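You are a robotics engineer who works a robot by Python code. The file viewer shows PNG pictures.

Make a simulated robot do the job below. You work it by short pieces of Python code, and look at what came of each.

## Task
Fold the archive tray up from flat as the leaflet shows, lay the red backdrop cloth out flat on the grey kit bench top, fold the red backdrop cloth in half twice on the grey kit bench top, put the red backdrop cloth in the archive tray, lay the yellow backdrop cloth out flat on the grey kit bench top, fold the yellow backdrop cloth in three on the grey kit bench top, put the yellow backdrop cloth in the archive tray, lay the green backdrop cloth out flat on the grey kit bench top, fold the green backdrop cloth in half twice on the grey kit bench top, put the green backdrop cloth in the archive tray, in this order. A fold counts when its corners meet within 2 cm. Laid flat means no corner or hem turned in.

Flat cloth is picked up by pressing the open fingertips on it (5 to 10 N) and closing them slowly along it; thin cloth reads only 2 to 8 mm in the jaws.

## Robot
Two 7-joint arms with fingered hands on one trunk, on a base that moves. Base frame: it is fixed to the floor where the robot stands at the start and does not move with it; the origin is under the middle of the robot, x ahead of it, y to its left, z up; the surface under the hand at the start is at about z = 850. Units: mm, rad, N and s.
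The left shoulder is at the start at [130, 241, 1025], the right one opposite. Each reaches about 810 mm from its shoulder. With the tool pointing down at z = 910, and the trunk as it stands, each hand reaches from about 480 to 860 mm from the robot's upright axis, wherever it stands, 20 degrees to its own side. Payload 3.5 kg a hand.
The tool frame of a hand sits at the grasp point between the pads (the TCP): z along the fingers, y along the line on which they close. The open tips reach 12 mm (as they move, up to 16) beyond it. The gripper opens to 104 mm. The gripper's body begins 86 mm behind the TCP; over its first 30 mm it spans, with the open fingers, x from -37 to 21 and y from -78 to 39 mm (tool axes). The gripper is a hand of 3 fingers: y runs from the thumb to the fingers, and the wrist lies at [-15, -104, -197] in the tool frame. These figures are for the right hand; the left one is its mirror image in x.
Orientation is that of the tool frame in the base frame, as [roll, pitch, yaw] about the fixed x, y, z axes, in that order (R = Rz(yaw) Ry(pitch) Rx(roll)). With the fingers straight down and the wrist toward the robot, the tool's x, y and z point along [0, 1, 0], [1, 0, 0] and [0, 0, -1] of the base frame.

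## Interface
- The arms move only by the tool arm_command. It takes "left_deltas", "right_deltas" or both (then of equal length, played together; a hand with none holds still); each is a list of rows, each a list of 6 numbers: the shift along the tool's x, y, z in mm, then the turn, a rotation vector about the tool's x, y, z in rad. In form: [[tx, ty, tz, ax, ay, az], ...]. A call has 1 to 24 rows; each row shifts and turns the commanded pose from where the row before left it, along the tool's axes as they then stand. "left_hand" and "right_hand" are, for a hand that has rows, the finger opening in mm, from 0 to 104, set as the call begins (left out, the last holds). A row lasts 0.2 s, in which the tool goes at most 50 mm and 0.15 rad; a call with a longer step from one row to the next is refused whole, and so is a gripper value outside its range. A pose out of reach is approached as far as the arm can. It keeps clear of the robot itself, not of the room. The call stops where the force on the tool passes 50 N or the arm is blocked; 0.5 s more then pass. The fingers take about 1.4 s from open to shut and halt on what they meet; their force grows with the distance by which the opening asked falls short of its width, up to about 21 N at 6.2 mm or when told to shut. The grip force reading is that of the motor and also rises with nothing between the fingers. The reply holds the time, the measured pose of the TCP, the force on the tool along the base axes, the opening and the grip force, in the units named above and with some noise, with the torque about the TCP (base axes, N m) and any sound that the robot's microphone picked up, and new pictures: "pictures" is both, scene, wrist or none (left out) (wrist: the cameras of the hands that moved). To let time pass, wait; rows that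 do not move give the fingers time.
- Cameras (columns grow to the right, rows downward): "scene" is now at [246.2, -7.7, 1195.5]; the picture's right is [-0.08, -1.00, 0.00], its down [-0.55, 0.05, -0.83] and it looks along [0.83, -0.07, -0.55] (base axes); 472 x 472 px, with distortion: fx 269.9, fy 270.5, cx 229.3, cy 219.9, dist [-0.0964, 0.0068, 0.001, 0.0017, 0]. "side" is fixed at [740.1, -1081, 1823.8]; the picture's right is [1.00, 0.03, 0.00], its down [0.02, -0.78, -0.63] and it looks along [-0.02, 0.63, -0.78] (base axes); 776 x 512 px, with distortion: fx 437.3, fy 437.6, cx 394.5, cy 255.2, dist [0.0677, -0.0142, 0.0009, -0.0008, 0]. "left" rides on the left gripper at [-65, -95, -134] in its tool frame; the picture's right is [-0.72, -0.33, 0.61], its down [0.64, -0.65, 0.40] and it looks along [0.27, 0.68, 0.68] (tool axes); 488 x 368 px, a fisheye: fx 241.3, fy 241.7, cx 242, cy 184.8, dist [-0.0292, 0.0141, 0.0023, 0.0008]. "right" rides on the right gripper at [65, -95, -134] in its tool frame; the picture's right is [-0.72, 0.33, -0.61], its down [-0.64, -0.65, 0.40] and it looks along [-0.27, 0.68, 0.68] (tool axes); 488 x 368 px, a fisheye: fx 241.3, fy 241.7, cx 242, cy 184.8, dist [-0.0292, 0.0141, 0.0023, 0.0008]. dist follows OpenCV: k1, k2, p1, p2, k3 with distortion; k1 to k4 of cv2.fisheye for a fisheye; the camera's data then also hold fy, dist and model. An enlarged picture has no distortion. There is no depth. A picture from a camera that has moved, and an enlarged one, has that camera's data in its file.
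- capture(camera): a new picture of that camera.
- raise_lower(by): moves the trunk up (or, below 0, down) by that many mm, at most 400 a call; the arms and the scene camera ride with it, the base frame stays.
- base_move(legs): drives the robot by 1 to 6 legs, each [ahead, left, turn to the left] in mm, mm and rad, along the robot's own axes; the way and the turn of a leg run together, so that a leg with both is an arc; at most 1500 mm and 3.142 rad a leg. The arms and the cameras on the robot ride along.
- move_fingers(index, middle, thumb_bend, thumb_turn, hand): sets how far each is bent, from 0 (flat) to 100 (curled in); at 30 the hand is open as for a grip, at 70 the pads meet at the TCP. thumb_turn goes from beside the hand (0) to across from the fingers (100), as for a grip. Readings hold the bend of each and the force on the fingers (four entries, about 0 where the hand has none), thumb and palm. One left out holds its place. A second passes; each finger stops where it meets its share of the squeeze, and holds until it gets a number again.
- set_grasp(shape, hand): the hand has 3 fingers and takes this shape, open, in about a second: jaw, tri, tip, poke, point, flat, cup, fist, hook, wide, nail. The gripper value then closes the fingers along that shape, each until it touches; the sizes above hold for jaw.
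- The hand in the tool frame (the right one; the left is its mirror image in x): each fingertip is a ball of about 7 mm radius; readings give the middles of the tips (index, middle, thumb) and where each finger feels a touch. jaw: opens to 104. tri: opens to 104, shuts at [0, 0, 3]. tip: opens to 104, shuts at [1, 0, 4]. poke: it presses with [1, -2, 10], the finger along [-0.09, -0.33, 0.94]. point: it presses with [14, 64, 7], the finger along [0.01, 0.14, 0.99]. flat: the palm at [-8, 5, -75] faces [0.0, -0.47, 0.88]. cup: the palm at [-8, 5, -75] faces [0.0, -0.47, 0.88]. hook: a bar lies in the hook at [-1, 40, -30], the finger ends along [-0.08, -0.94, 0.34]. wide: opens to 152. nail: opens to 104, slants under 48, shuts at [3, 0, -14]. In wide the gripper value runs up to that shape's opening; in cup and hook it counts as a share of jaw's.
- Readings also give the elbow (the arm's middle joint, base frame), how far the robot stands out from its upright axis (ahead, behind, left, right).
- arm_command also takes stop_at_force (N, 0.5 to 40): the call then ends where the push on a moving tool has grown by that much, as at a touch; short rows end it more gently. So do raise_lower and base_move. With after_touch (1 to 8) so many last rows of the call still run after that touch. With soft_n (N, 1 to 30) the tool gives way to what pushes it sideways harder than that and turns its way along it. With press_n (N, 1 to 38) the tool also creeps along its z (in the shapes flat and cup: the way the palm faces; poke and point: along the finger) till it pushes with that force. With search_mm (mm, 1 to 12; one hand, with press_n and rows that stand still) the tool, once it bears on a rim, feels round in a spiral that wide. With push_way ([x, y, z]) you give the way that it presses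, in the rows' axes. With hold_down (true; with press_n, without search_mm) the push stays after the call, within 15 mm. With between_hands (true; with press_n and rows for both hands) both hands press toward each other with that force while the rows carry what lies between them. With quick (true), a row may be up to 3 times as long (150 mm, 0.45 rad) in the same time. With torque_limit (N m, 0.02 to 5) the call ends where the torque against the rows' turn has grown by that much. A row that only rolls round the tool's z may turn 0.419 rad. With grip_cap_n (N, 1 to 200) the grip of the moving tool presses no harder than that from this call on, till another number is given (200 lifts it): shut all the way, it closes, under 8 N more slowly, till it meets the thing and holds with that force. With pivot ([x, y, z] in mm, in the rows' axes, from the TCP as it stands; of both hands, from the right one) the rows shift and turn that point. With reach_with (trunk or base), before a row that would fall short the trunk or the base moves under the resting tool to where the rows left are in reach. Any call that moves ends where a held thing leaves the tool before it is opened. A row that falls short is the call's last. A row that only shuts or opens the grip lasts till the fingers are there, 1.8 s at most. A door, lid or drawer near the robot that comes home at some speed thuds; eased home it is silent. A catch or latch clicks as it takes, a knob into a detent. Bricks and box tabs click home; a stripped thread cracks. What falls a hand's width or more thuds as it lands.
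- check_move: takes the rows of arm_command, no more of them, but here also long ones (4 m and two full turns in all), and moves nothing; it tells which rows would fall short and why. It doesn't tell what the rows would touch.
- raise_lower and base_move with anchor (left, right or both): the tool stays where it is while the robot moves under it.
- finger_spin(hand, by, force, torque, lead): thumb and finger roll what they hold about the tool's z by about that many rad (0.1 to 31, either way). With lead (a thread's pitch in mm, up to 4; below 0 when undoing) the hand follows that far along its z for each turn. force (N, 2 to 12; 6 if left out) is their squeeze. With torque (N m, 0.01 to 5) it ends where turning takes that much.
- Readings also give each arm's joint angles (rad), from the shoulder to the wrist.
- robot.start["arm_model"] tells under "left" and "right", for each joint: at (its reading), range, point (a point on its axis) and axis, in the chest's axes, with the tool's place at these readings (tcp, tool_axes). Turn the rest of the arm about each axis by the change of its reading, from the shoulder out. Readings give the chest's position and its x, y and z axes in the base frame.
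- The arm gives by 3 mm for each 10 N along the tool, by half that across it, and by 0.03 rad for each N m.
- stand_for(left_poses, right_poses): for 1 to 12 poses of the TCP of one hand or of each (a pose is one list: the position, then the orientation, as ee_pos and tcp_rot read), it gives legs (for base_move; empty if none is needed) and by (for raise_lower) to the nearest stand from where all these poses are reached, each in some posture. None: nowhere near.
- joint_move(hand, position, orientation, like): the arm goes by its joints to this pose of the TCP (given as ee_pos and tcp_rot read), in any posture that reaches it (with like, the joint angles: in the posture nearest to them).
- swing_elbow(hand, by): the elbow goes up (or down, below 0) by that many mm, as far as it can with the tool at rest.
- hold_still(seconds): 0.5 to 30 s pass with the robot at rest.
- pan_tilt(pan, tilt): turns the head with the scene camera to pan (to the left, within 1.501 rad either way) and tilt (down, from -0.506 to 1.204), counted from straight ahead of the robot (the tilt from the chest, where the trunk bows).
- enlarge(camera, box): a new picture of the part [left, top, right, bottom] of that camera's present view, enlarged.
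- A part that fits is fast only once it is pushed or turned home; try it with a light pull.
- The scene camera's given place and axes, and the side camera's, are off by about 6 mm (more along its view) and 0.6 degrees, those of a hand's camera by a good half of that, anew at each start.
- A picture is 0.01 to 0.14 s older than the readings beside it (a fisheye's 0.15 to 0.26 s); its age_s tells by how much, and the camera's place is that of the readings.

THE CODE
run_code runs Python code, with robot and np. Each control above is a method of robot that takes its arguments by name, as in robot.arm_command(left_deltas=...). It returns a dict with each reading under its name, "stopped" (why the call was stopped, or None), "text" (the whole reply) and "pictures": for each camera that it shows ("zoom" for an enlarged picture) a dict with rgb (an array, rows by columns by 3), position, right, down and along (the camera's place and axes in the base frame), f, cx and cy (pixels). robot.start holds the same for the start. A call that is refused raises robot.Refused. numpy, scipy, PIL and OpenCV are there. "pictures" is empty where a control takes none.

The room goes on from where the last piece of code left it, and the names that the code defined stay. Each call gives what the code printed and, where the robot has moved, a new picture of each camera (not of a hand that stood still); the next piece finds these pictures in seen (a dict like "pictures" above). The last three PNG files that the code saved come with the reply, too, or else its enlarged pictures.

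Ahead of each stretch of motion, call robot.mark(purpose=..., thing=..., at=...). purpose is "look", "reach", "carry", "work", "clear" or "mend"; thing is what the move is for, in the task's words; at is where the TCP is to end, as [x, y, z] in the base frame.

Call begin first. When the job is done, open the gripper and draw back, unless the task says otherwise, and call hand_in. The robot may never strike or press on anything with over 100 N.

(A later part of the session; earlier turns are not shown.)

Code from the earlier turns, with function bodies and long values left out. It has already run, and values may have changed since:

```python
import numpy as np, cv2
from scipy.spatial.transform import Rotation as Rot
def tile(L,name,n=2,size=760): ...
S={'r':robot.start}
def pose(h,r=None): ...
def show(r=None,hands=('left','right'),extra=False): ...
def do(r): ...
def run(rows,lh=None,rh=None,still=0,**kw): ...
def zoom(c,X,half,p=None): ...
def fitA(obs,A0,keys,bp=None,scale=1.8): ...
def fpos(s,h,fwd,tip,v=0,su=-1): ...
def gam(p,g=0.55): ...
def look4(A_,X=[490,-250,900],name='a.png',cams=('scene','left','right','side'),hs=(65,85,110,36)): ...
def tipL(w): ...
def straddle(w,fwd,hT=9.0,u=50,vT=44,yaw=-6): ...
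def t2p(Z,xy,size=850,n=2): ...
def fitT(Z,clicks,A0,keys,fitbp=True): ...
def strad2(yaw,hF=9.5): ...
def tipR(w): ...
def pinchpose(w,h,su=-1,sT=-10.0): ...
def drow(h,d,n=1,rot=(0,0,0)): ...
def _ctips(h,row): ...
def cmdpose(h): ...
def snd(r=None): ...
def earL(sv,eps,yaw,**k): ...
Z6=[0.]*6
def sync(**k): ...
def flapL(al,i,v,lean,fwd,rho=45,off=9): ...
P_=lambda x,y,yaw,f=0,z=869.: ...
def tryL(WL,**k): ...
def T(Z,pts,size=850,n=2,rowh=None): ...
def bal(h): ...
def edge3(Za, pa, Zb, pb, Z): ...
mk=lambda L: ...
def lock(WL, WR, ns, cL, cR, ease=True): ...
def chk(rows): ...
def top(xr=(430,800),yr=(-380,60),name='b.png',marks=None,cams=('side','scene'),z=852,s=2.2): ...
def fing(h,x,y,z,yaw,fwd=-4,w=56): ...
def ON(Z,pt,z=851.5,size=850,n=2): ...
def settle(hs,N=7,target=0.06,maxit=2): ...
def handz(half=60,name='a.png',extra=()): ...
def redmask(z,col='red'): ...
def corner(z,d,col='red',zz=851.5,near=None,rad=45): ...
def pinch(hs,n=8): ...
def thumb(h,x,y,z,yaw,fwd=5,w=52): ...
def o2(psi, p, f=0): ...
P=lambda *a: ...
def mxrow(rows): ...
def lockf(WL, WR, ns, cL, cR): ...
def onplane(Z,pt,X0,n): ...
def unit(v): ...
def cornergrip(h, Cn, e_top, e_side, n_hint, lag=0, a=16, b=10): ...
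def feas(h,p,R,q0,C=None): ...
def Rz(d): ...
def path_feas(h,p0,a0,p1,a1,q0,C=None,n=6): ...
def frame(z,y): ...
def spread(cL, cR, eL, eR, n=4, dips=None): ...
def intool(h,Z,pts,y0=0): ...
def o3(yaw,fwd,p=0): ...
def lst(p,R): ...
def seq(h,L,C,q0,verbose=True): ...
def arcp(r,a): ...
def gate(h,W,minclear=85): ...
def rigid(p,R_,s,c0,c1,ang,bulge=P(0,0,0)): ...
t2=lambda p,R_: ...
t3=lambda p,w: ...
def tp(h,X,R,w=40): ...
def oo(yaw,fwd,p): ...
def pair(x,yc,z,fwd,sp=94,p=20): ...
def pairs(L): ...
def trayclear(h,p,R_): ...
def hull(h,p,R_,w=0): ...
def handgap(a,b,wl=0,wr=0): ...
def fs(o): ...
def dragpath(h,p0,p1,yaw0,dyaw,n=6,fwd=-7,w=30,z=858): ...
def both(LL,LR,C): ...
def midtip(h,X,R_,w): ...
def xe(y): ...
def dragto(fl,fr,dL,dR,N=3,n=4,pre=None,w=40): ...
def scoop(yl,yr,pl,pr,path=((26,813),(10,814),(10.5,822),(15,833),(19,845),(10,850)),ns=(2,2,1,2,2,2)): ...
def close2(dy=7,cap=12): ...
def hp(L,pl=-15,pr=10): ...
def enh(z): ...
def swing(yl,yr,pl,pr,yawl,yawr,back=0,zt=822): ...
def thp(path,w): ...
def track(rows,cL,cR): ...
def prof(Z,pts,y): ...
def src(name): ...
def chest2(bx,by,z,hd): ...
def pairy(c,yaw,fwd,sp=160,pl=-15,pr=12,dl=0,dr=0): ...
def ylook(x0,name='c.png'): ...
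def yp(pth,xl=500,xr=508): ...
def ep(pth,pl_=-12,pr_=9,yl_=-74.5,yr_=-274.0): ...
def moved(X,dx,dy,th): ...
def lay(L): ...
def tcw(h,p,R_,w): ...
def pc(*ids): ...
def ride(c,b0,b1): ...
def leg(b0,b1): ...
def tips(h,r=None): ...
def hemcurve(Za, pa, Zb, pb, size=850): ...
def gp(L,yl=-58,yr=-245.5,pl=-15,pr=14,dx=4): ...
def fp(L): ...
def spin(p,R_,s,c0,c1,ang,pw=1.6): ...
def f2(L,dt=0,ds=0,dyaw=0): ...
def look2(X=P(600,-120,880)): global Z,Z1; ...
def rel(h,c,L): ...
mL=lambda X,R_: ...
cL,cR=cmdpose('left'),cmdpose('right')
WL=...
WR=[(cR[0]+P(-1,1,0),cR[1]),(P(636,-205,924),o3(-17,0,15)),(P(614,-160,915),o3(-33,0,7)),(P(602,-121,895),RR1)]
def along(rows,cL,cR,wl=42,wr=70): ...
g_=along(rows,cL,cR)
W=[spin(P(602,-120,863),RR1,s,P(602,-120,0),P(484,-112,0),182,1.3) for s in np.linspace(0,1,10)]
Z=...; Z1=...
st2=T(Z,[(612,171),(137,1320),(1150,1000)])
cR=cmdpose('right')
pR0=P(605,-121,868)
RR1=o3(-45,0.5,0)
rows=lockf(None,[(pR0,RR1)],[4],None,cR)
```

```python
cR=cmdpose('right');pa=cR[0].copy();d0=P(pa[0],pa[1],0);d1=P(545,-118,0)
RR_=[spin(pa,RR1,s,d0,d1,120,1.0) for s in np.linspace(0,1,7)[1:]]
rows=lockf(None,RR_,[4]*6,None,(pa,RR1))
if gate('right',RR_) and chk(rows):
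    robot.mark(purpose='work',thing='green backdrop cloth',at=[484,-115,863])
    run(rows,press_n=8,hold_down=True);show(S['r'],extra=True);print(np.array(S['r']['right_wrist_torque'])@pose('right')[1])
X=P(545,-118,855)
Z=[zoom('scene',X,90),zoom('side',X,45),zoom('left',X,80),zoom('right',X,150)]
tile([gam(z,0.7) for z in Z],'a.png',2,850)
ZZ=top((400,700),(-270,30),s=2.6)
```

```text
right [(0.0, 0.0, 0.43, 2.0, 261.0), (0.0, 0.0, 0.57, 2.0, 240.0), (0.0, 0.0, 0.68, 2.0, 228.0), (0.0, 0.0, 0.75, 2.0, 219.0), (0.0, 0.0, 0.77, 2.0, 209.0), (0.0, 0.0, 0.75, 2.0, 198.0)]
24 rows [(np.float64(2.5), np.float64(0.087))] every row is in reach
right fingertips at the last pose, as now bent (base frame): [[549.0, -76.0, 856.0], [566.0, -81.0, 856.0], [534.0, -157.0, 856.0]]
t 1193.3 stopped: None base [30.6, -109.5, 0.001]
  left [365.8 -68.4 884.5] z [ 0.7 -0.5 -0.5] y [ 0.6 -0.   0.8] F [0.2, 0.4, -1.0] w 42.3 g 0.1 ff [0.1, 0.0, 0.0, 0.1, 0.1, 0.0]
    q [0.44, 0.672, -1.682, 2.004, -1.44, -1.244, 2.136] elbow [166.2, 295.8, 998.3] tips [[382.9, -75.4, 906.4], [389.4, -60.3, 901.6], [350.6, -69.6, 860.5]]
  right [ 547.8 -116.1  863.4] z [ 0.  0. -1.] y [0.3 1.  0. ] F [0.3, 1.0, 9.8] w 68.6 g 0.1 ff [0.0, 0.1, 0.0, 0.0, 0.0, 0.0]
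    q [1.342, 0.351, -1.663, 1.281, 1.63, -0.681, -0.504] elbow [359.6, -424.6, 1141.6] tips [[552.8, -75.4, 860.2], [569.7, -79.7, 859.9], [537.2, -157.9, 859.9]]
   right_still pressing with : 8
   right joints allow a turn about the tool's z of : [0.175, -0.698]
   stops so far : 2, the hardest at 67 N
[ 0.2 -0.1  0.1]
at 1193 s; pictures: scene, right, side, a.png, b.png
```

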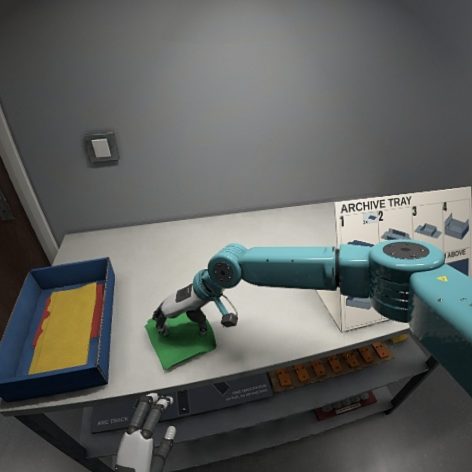

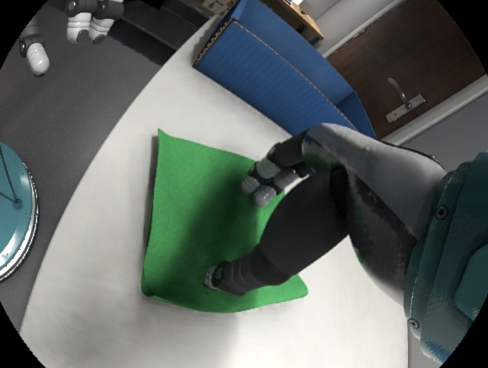

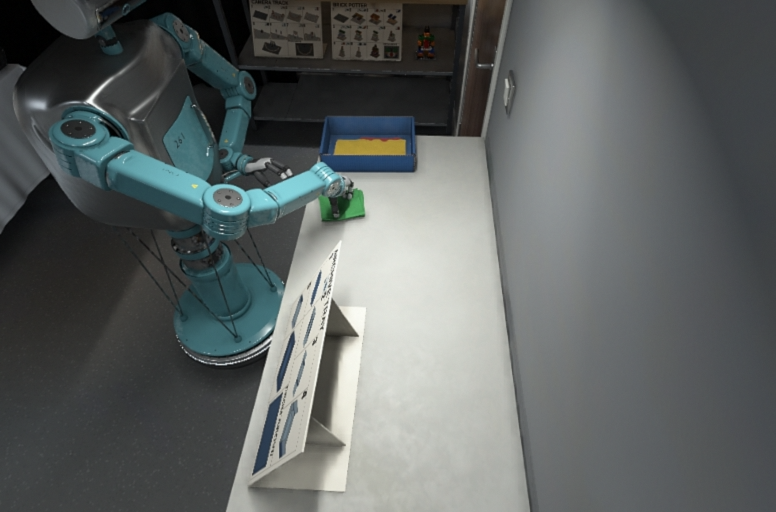

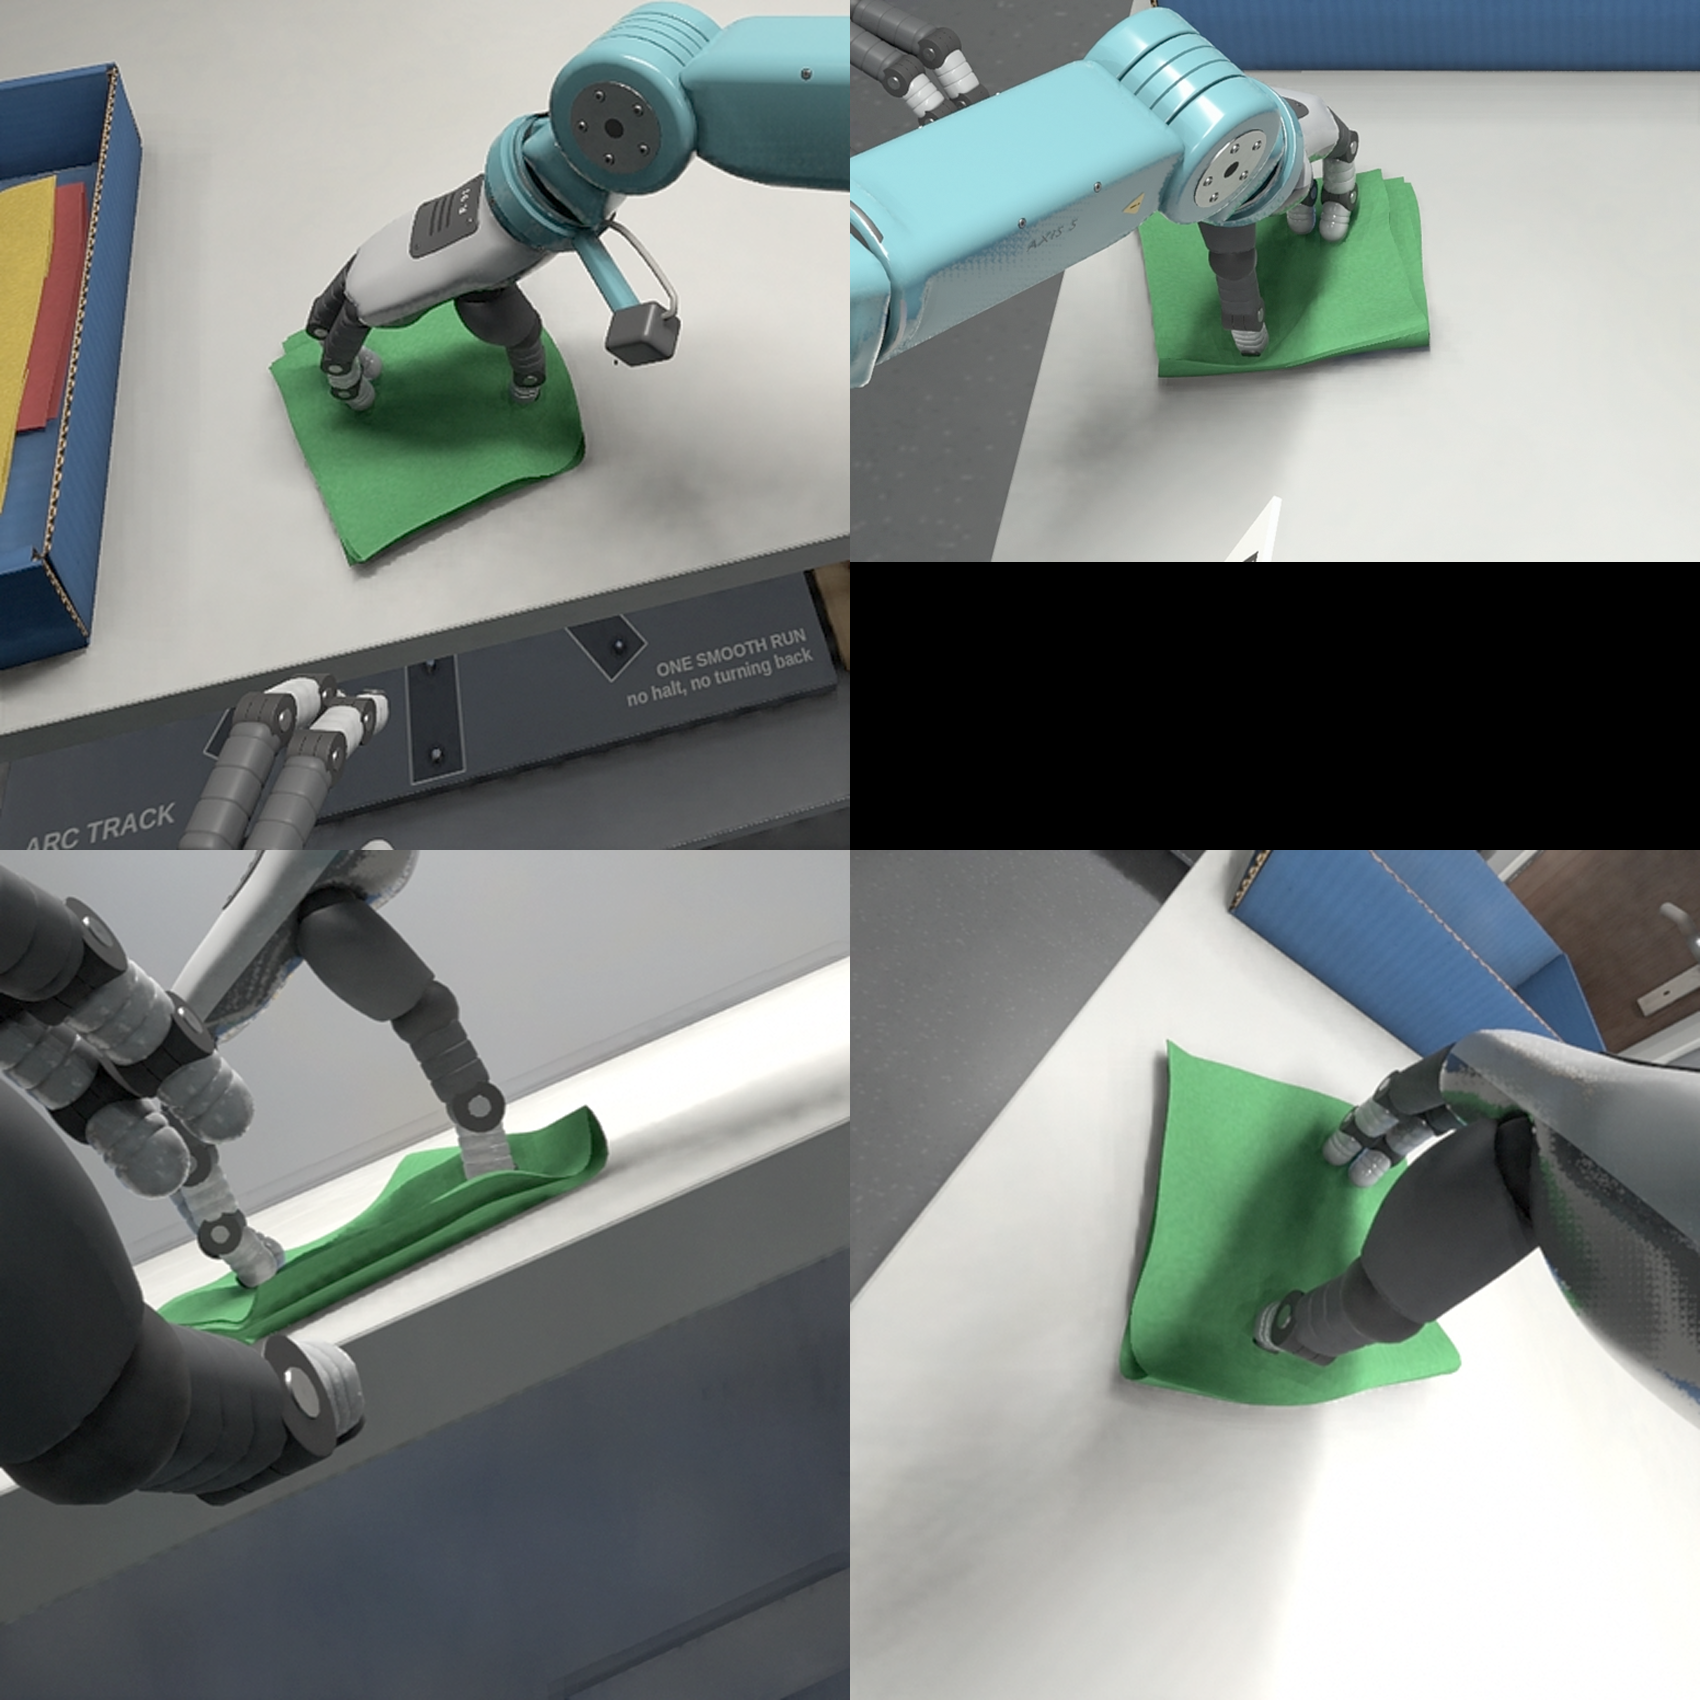

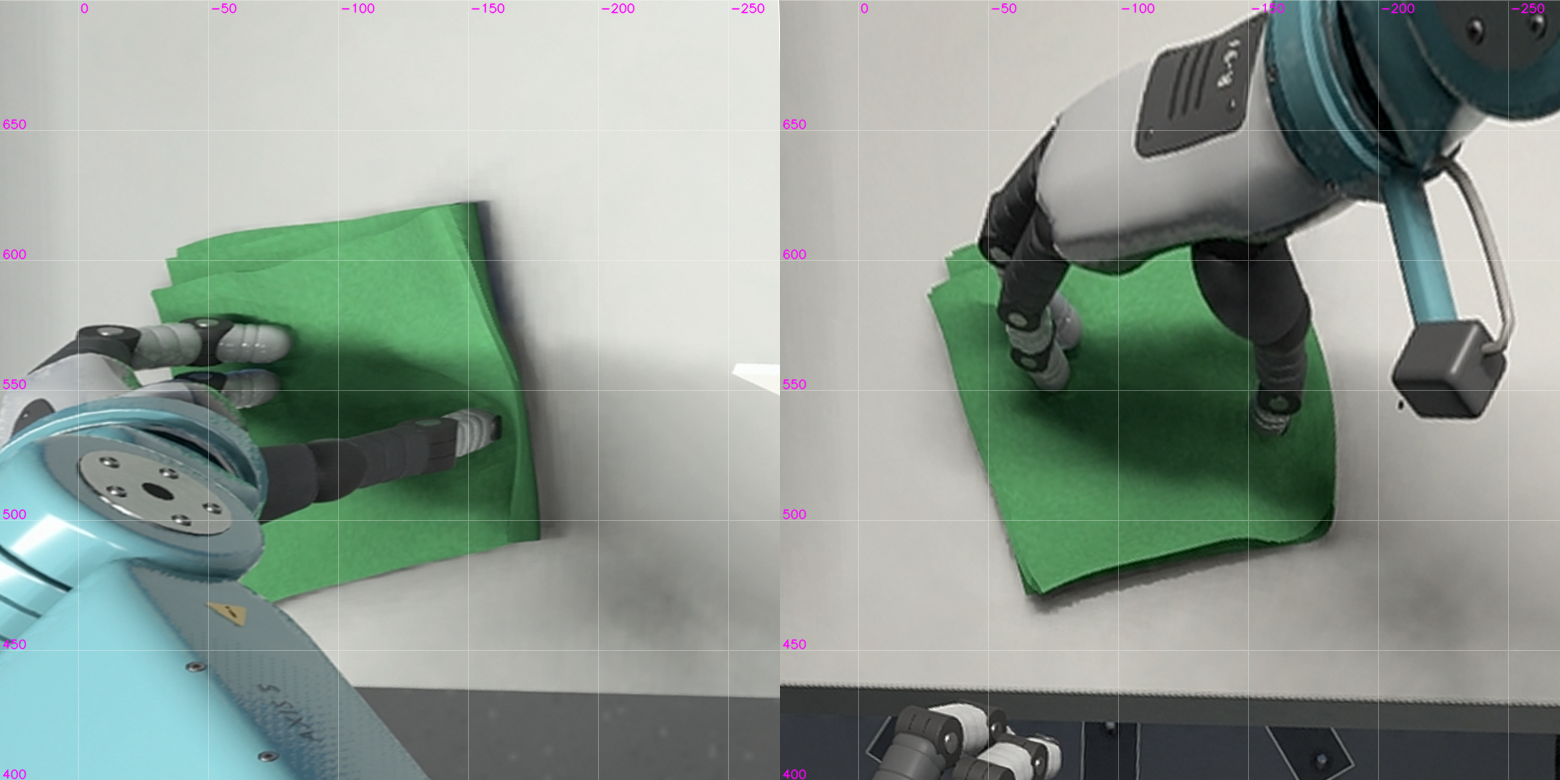

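```python
Y=P(596,-34,853)
Z1=[zoom('side',Y,10),zoom('scene',Y,16),zoom('side',P(560,-160,860),24),zoom('scene',P(550,-165,860),40)]
tile([gam(z,0.55) for z in Z1],'a.png',2,850)
Y=P(500,-172,865)
Z2=[zoom('left',Y,24),zoom('right',Y,50),zoom('right',P(610,-150,860),40),zoom('left',P(475,-70,858),30)]
tile([gam(z,0.55) for z in Z2],'b.png',2,850)
```

```text
at 1193 s; pictures: a.png, b.png
```

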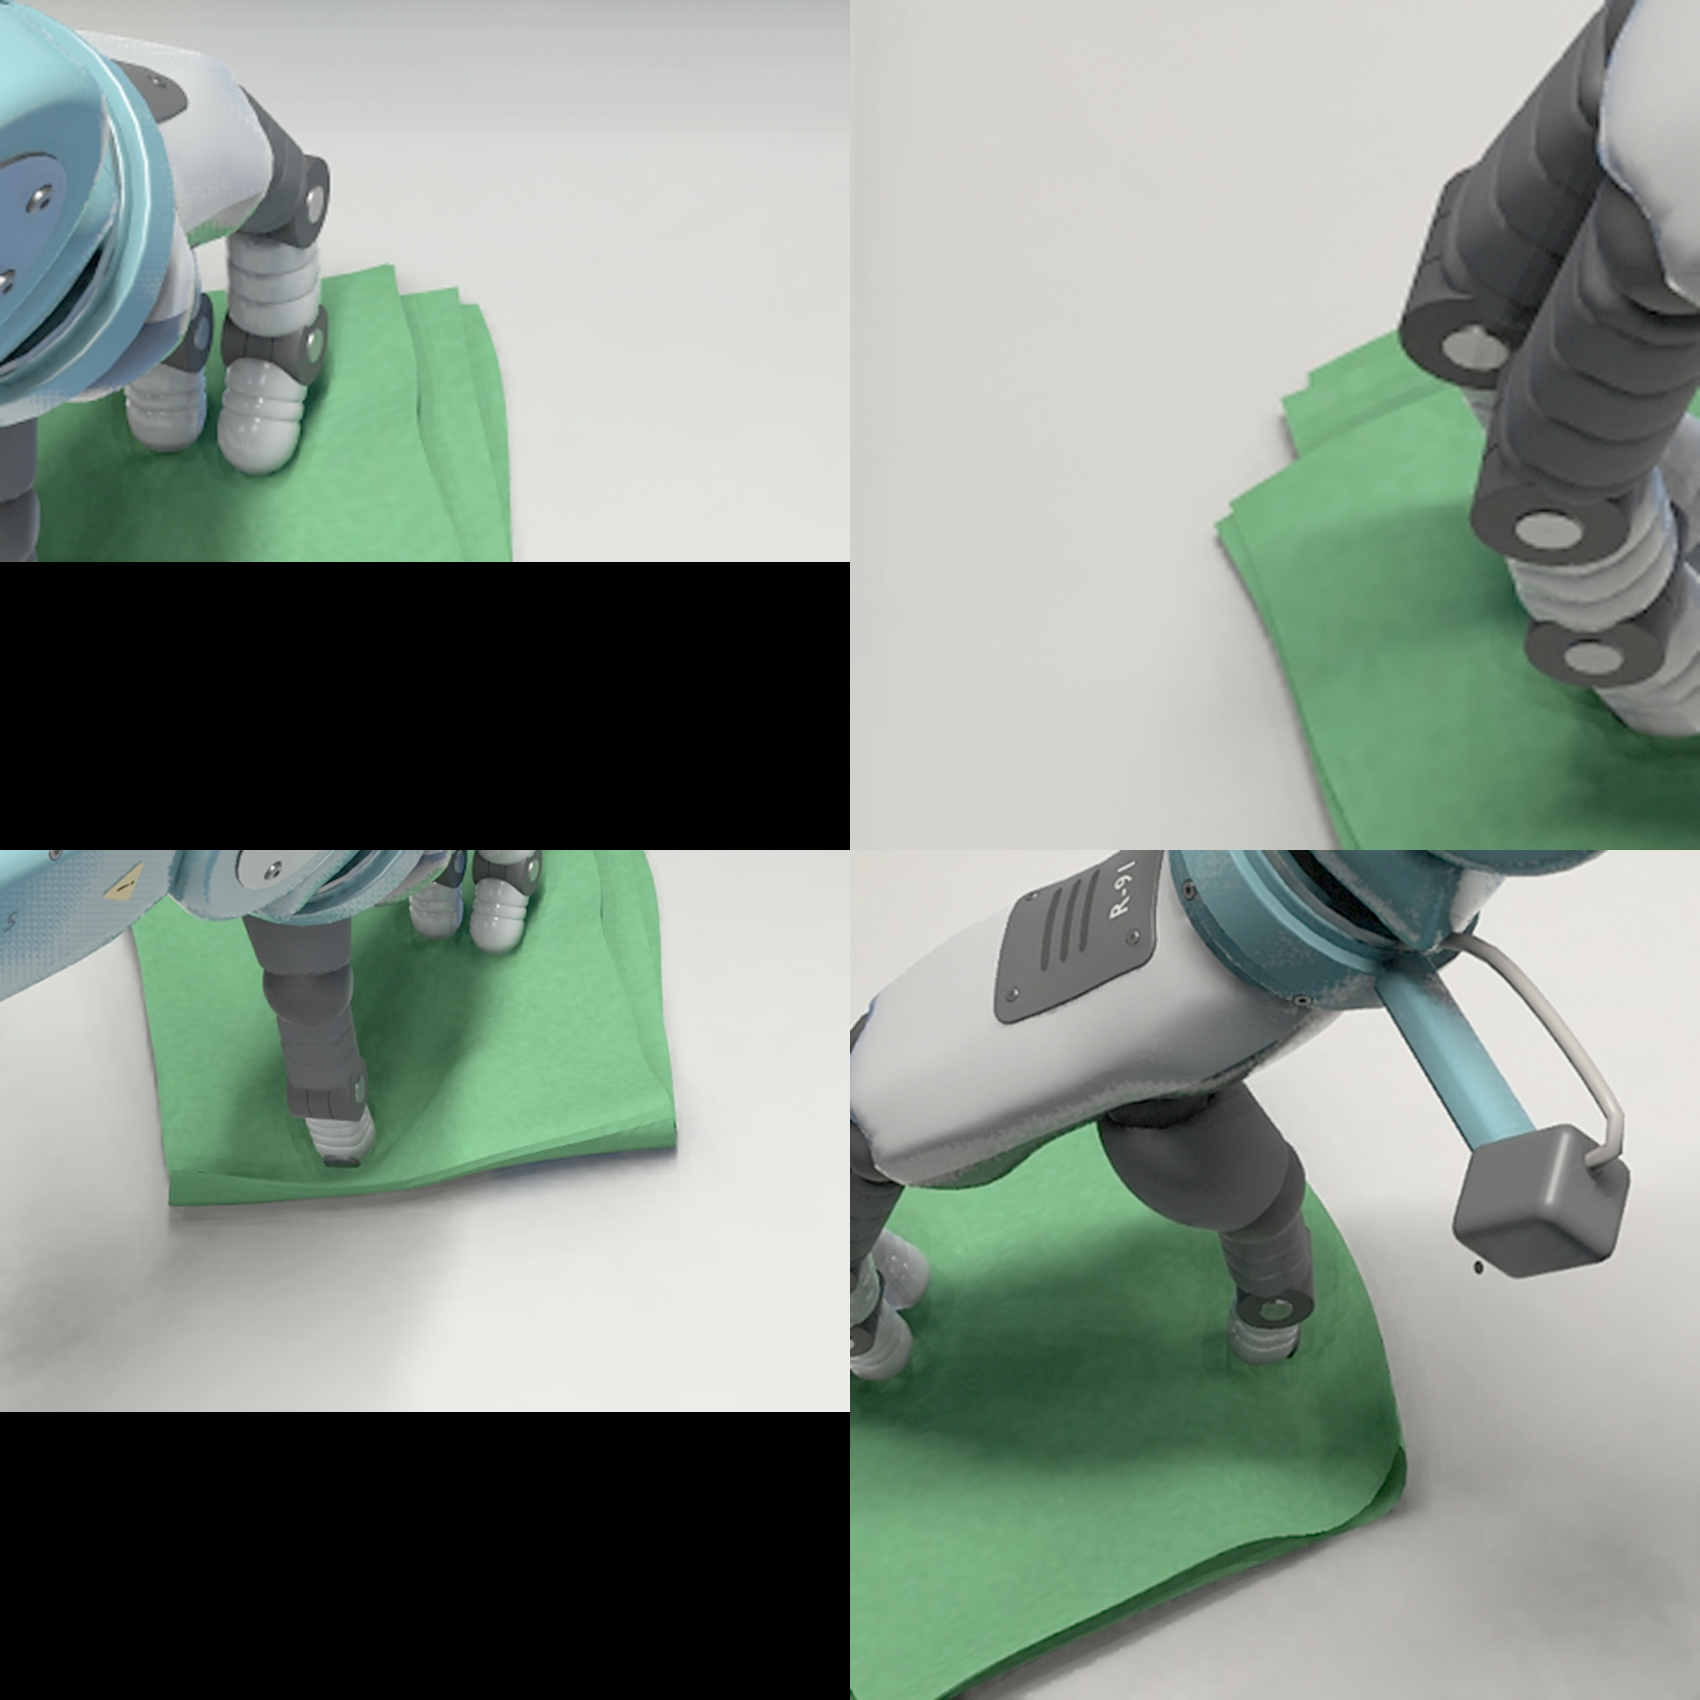

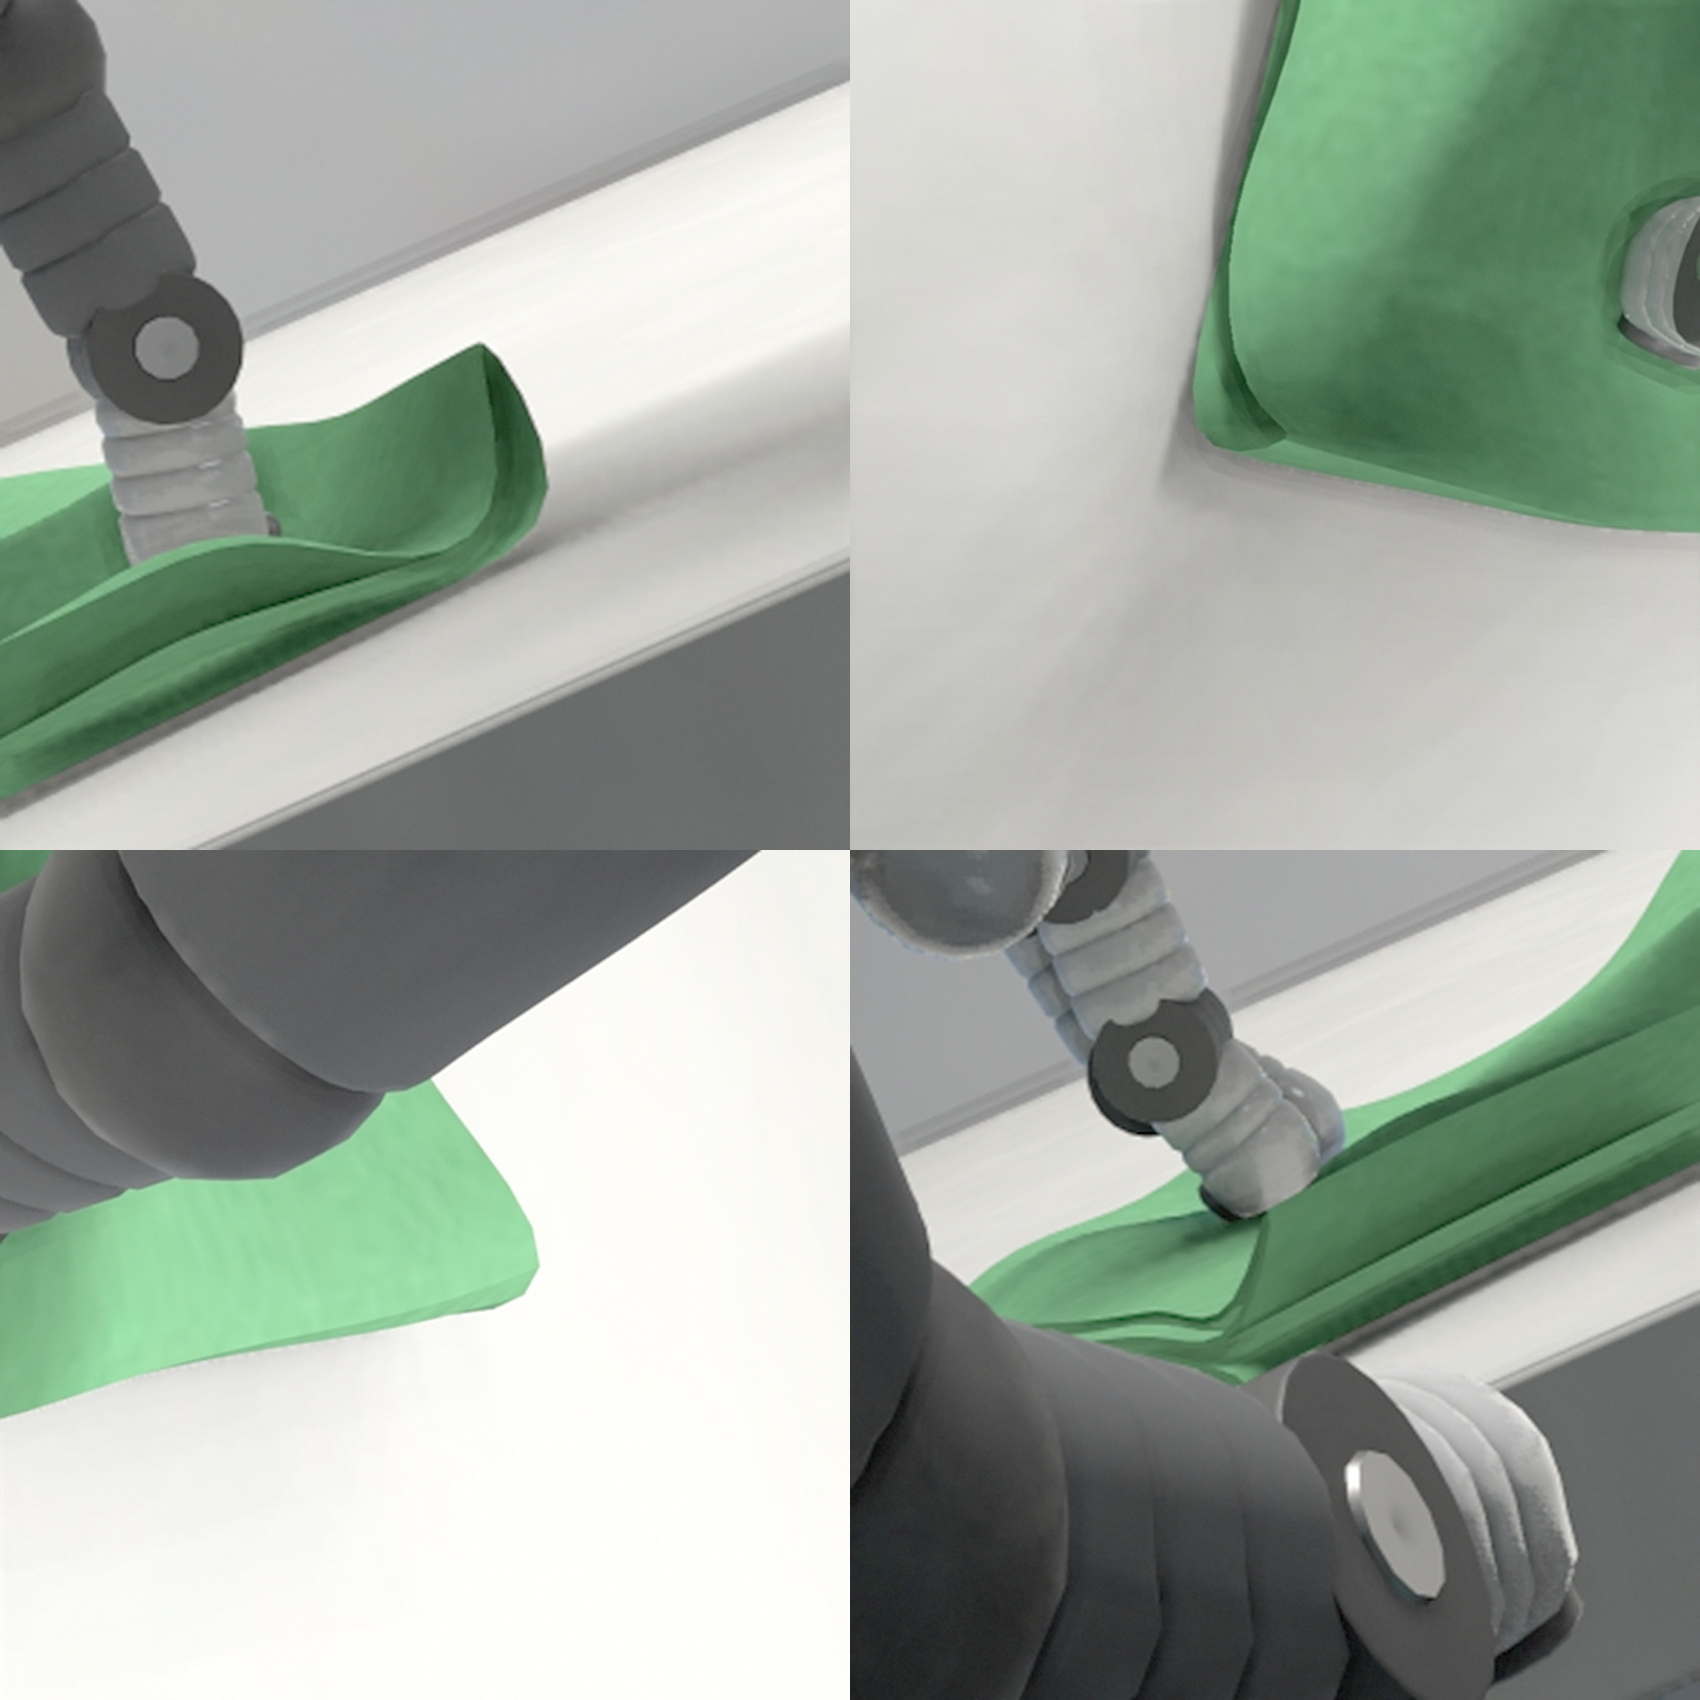

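```python
for pt in [(1232,502),(1216,525),(1282,398),(1309,373)]: ON(Z1,pt,852)
robot.mark(purpose='mend',thing='green backdrop cloth',at=[546,-117,892])
do(robot.arm_command(right_deltas=drow('right',(0,0,34),4)+[Z6]*3));show(S['r'])
X=P(545,-110,855)
Z=[zoom('scene',X,70),zoom('side',X,36),zoom('left',X,70),zoom('right',X,130)]
tile([gam(z,0.7) for z in Z],'a.png',2,850)
ZZ=top((440,660),(-220,0),s=3.4)
```

```text
[588.6 -28.5 852. ]
[586.2 -26.8 852. ]
[600.5 -33.7 852. ]
[603.  -36.5 852. ]
t 1194.8 stopped: None base [30.6, -109.5, 0.001]
  left [366.2 -68.5 884.4] z [ 0.7 -0.5 -0.5] y [ 0.6 -0.   0.8] F [0.5, 0.5, 0.1] w 42.3 g 0.1 ff [0.0, 0.0, 0.0, 0.0, 0.0, 0.1]
  right [ 543.8 -116.6  894. ] z [ 0.  0. -1.] y [0.3 1.  0. ] F [0.3, -1.0, 0.8] w 68.5 g 0.0 ff [0.0, 0.0, 0.0, 0.0, 0.1, 0.0]
   left_mean force : [0.1, -0.14, -0.11]
   right_mean force : [-0.13, -0.12, 0.07]
   right joints allow a turn about the tool's z of : [0.175, -0.873]
   stops so far : 2, the hardest at 67 N
at 1195 s; pictures: scene, right, side, a.png, b.png
```

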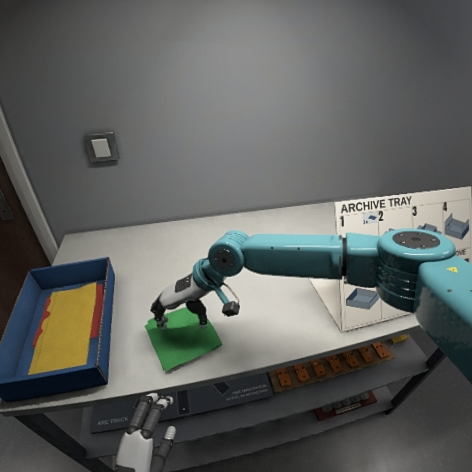

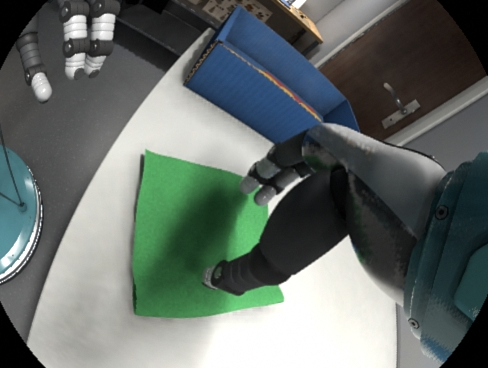

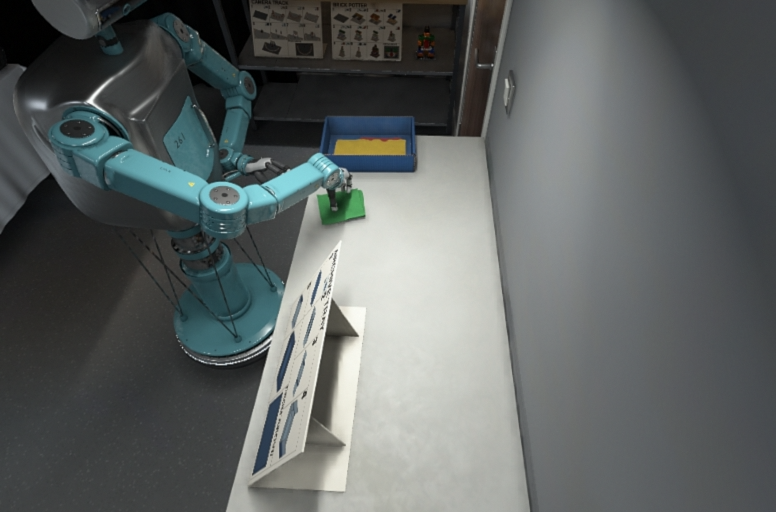

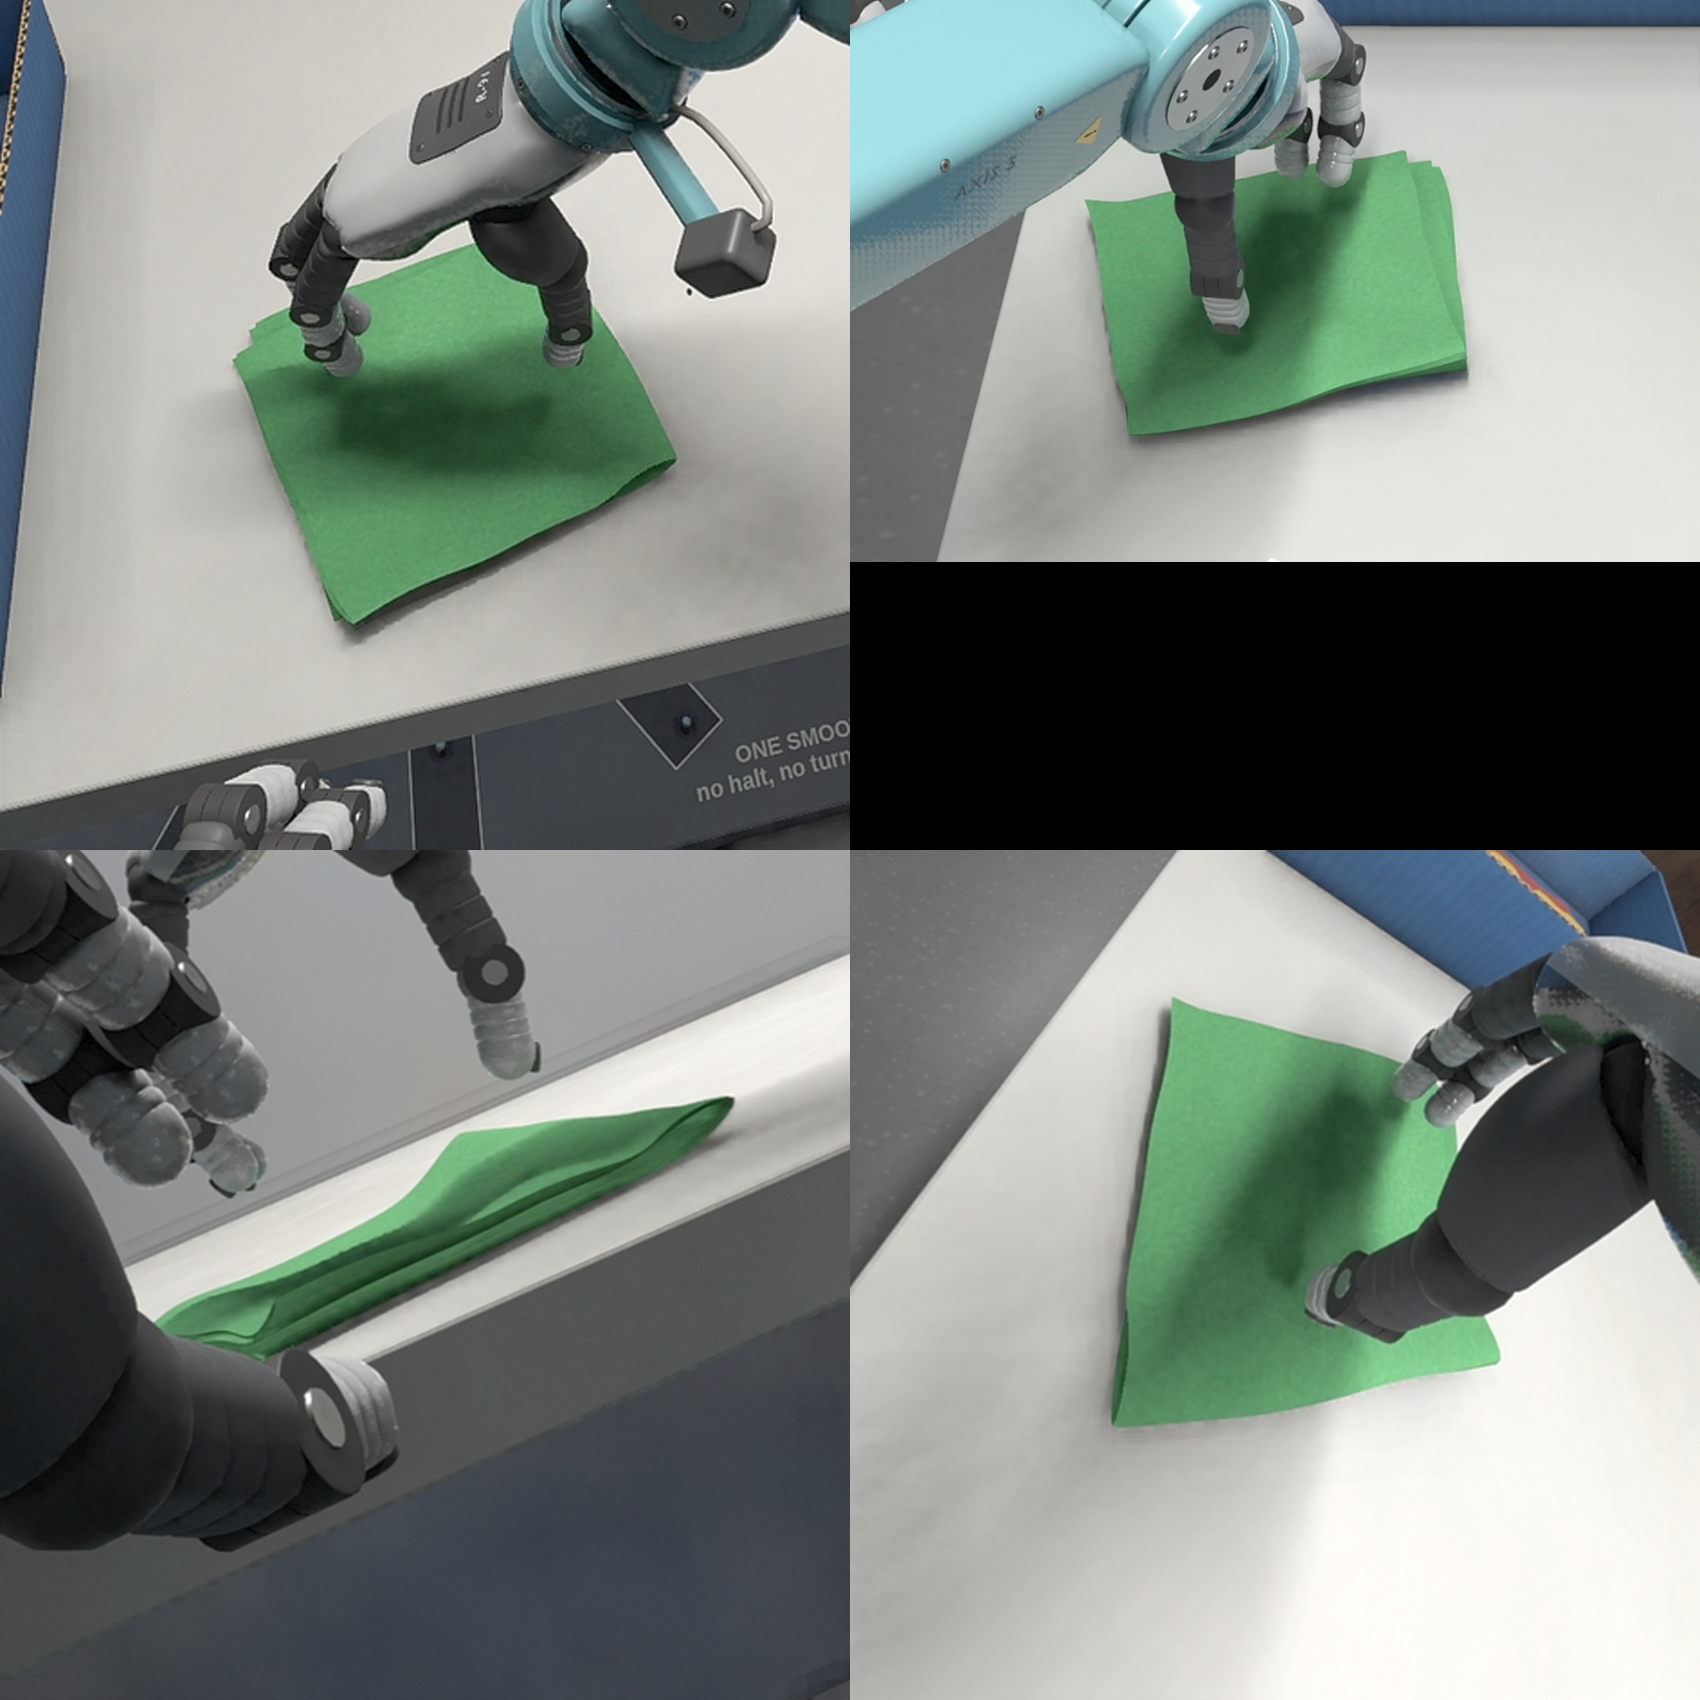

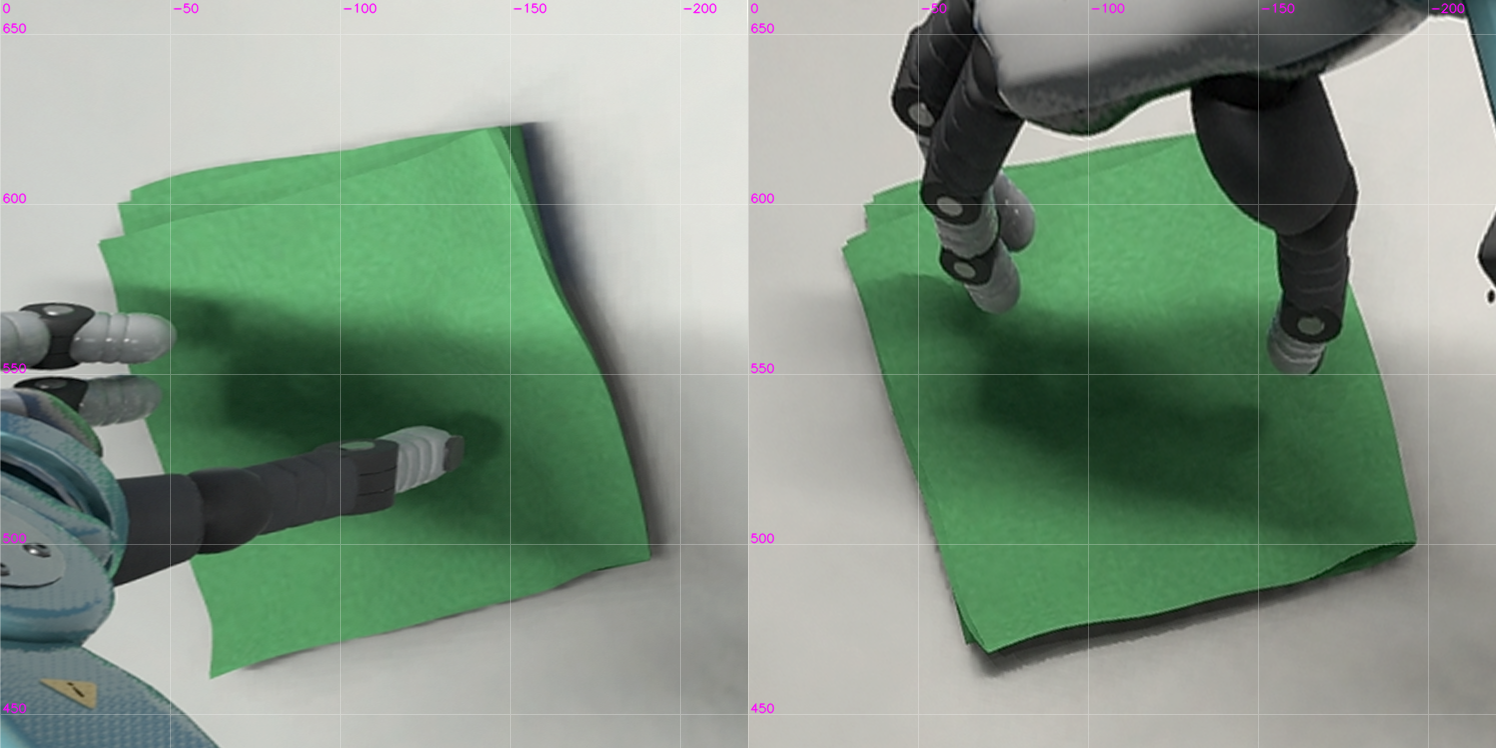

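```python
cR=cmdpose('right')
Fp=P(566,-72,0);yw=58;w_=56
pR0=Fp-Rz(yw)@P(w_/2+7,0,0)+P(0,0,867);RR1=o3(yw,0.5,0);print(pR0)
rows=lockf(None,[(pR0+P(0,0,10),o3(yw+2,0.5,0)),(pR0,RR1)],[3,2],None,cR)
if chk(rows):
    robot.mark(purpose='mend',thing='green backdrop cloth',at=[585,-118,863])
    run(rows,rh=w_)
    do(robot.arm_command(right_deltas=[Z6]*4,press_n=8,hold_down=True));print(np.array(S['r']['right_wrist_torque'])@pose('right')[1],S['r']['right_contact_force'])
    pa=cmdpose('right')[0].copy()
    uu=Rz(106)@P(1,0,0);vv=Rz(106)@P(0,1,0);pv=P(545,-107,0)+95*uu-95*vv;print(pv)
    RR_=[spin(pa,RR1,s,pv,pv,18,1.0) for s in (1/3,2/3,1)]
    rows=lockf(None,RR_,[4]*3,None,(pa,RR1))
    if gate('right',RR_) and chk(rows):
        run(rows,press_n=8,hold_down=True);show(S['r'],extra=True);print(np.array(S['r']['right_wrist_torque'])@pose('right')[1])
    X=P(585,-115,855)
    Z=[zoom('scene',X,70),zoom('side',X,36),zoom('left',X,70),zoom('right',X,130)]
    tile([gam(z,0.7) for z in Z],'a.png',2,850)
    ZZ=top((470,700),(-230,0),s=3.4)
```

```text
[ 547.5 -101.7  867. ]
5 rows [(np.float64(9.5), np.float64(0.119))] every row is in reach
right fingertips at the last pose, as now bent (base frame): [[564.0, -63.0, 863.0], [578.0, -73.0, 863.0], [525.0, -138.0, 864.0]]
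[ 0.1 -0.  -0. ] [-1.4, -1.0, 9.4]
[610.1  10.5   0. ]
right [(0.0, 0.0, 0.72, 2.0, 208.0), (0.0, 0.0, 0.68, 2.0, 203.0), (0.0, 0.0, 0.62, 2.0, 202.0)]
12 rows [(np.float64(3.4), np.float64(0.026))] every row is in reach
right fingertips at the last pose, as now bent (base frame): [[587.0, -81.0, 855.0], [603.0, -85.0, 855.0], [576.0, -150.0, 855.0]]
t 1200.2 stopped: None base [30.6, -109.5, 0.001]
  left [365.7 -68.6 884.6] z [ 0.7 -0.5 -0.5] y [ 0.6 -0.   0.8] F [-0.5, -0.5, 0.2] w 42.3 g 0.0 ff [0.0, 0.1, 0.1, 0.0, 0.0, 0.0]
    q [0.44, 0.674, -1.682, 2.005, -1.44, -1.244, 2.135] elbow [166.2, 295.8, 998.3] tips [[382.7, -75.6, 906.6], [389.3, -60.5, 901.7], [350.5, -69.8, 860.6]]
  right [ 584.9 -112.7  864.3] z [ 0.  0. -1.] y [0.2 1.  0. ] F [-1.8, 0.2, 7.2] w 55.5 g 0.1 ff [0.0, 0.0, 0.0, 0.1, 0.0, 0.0]
    q [1.311, 0.229, -1.559, 0.988, 1.768, -0.791, -0.771] elbow [363.8, -392.4, 1137.7] tips [[587.7, -78.3, 860.1], [603.6, -81.1, 860.5], [577.3, -148.3, 861.5]]
   right_still pressing with : 8
   right joints allow a turn about the tool's z of : [0.175, -0.349]
   stops so far : 2, the hardest at 67 N
[-0.1  0.   0. ]
at 1200 s; pictures: scene, right, side, a.png, b.png
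```

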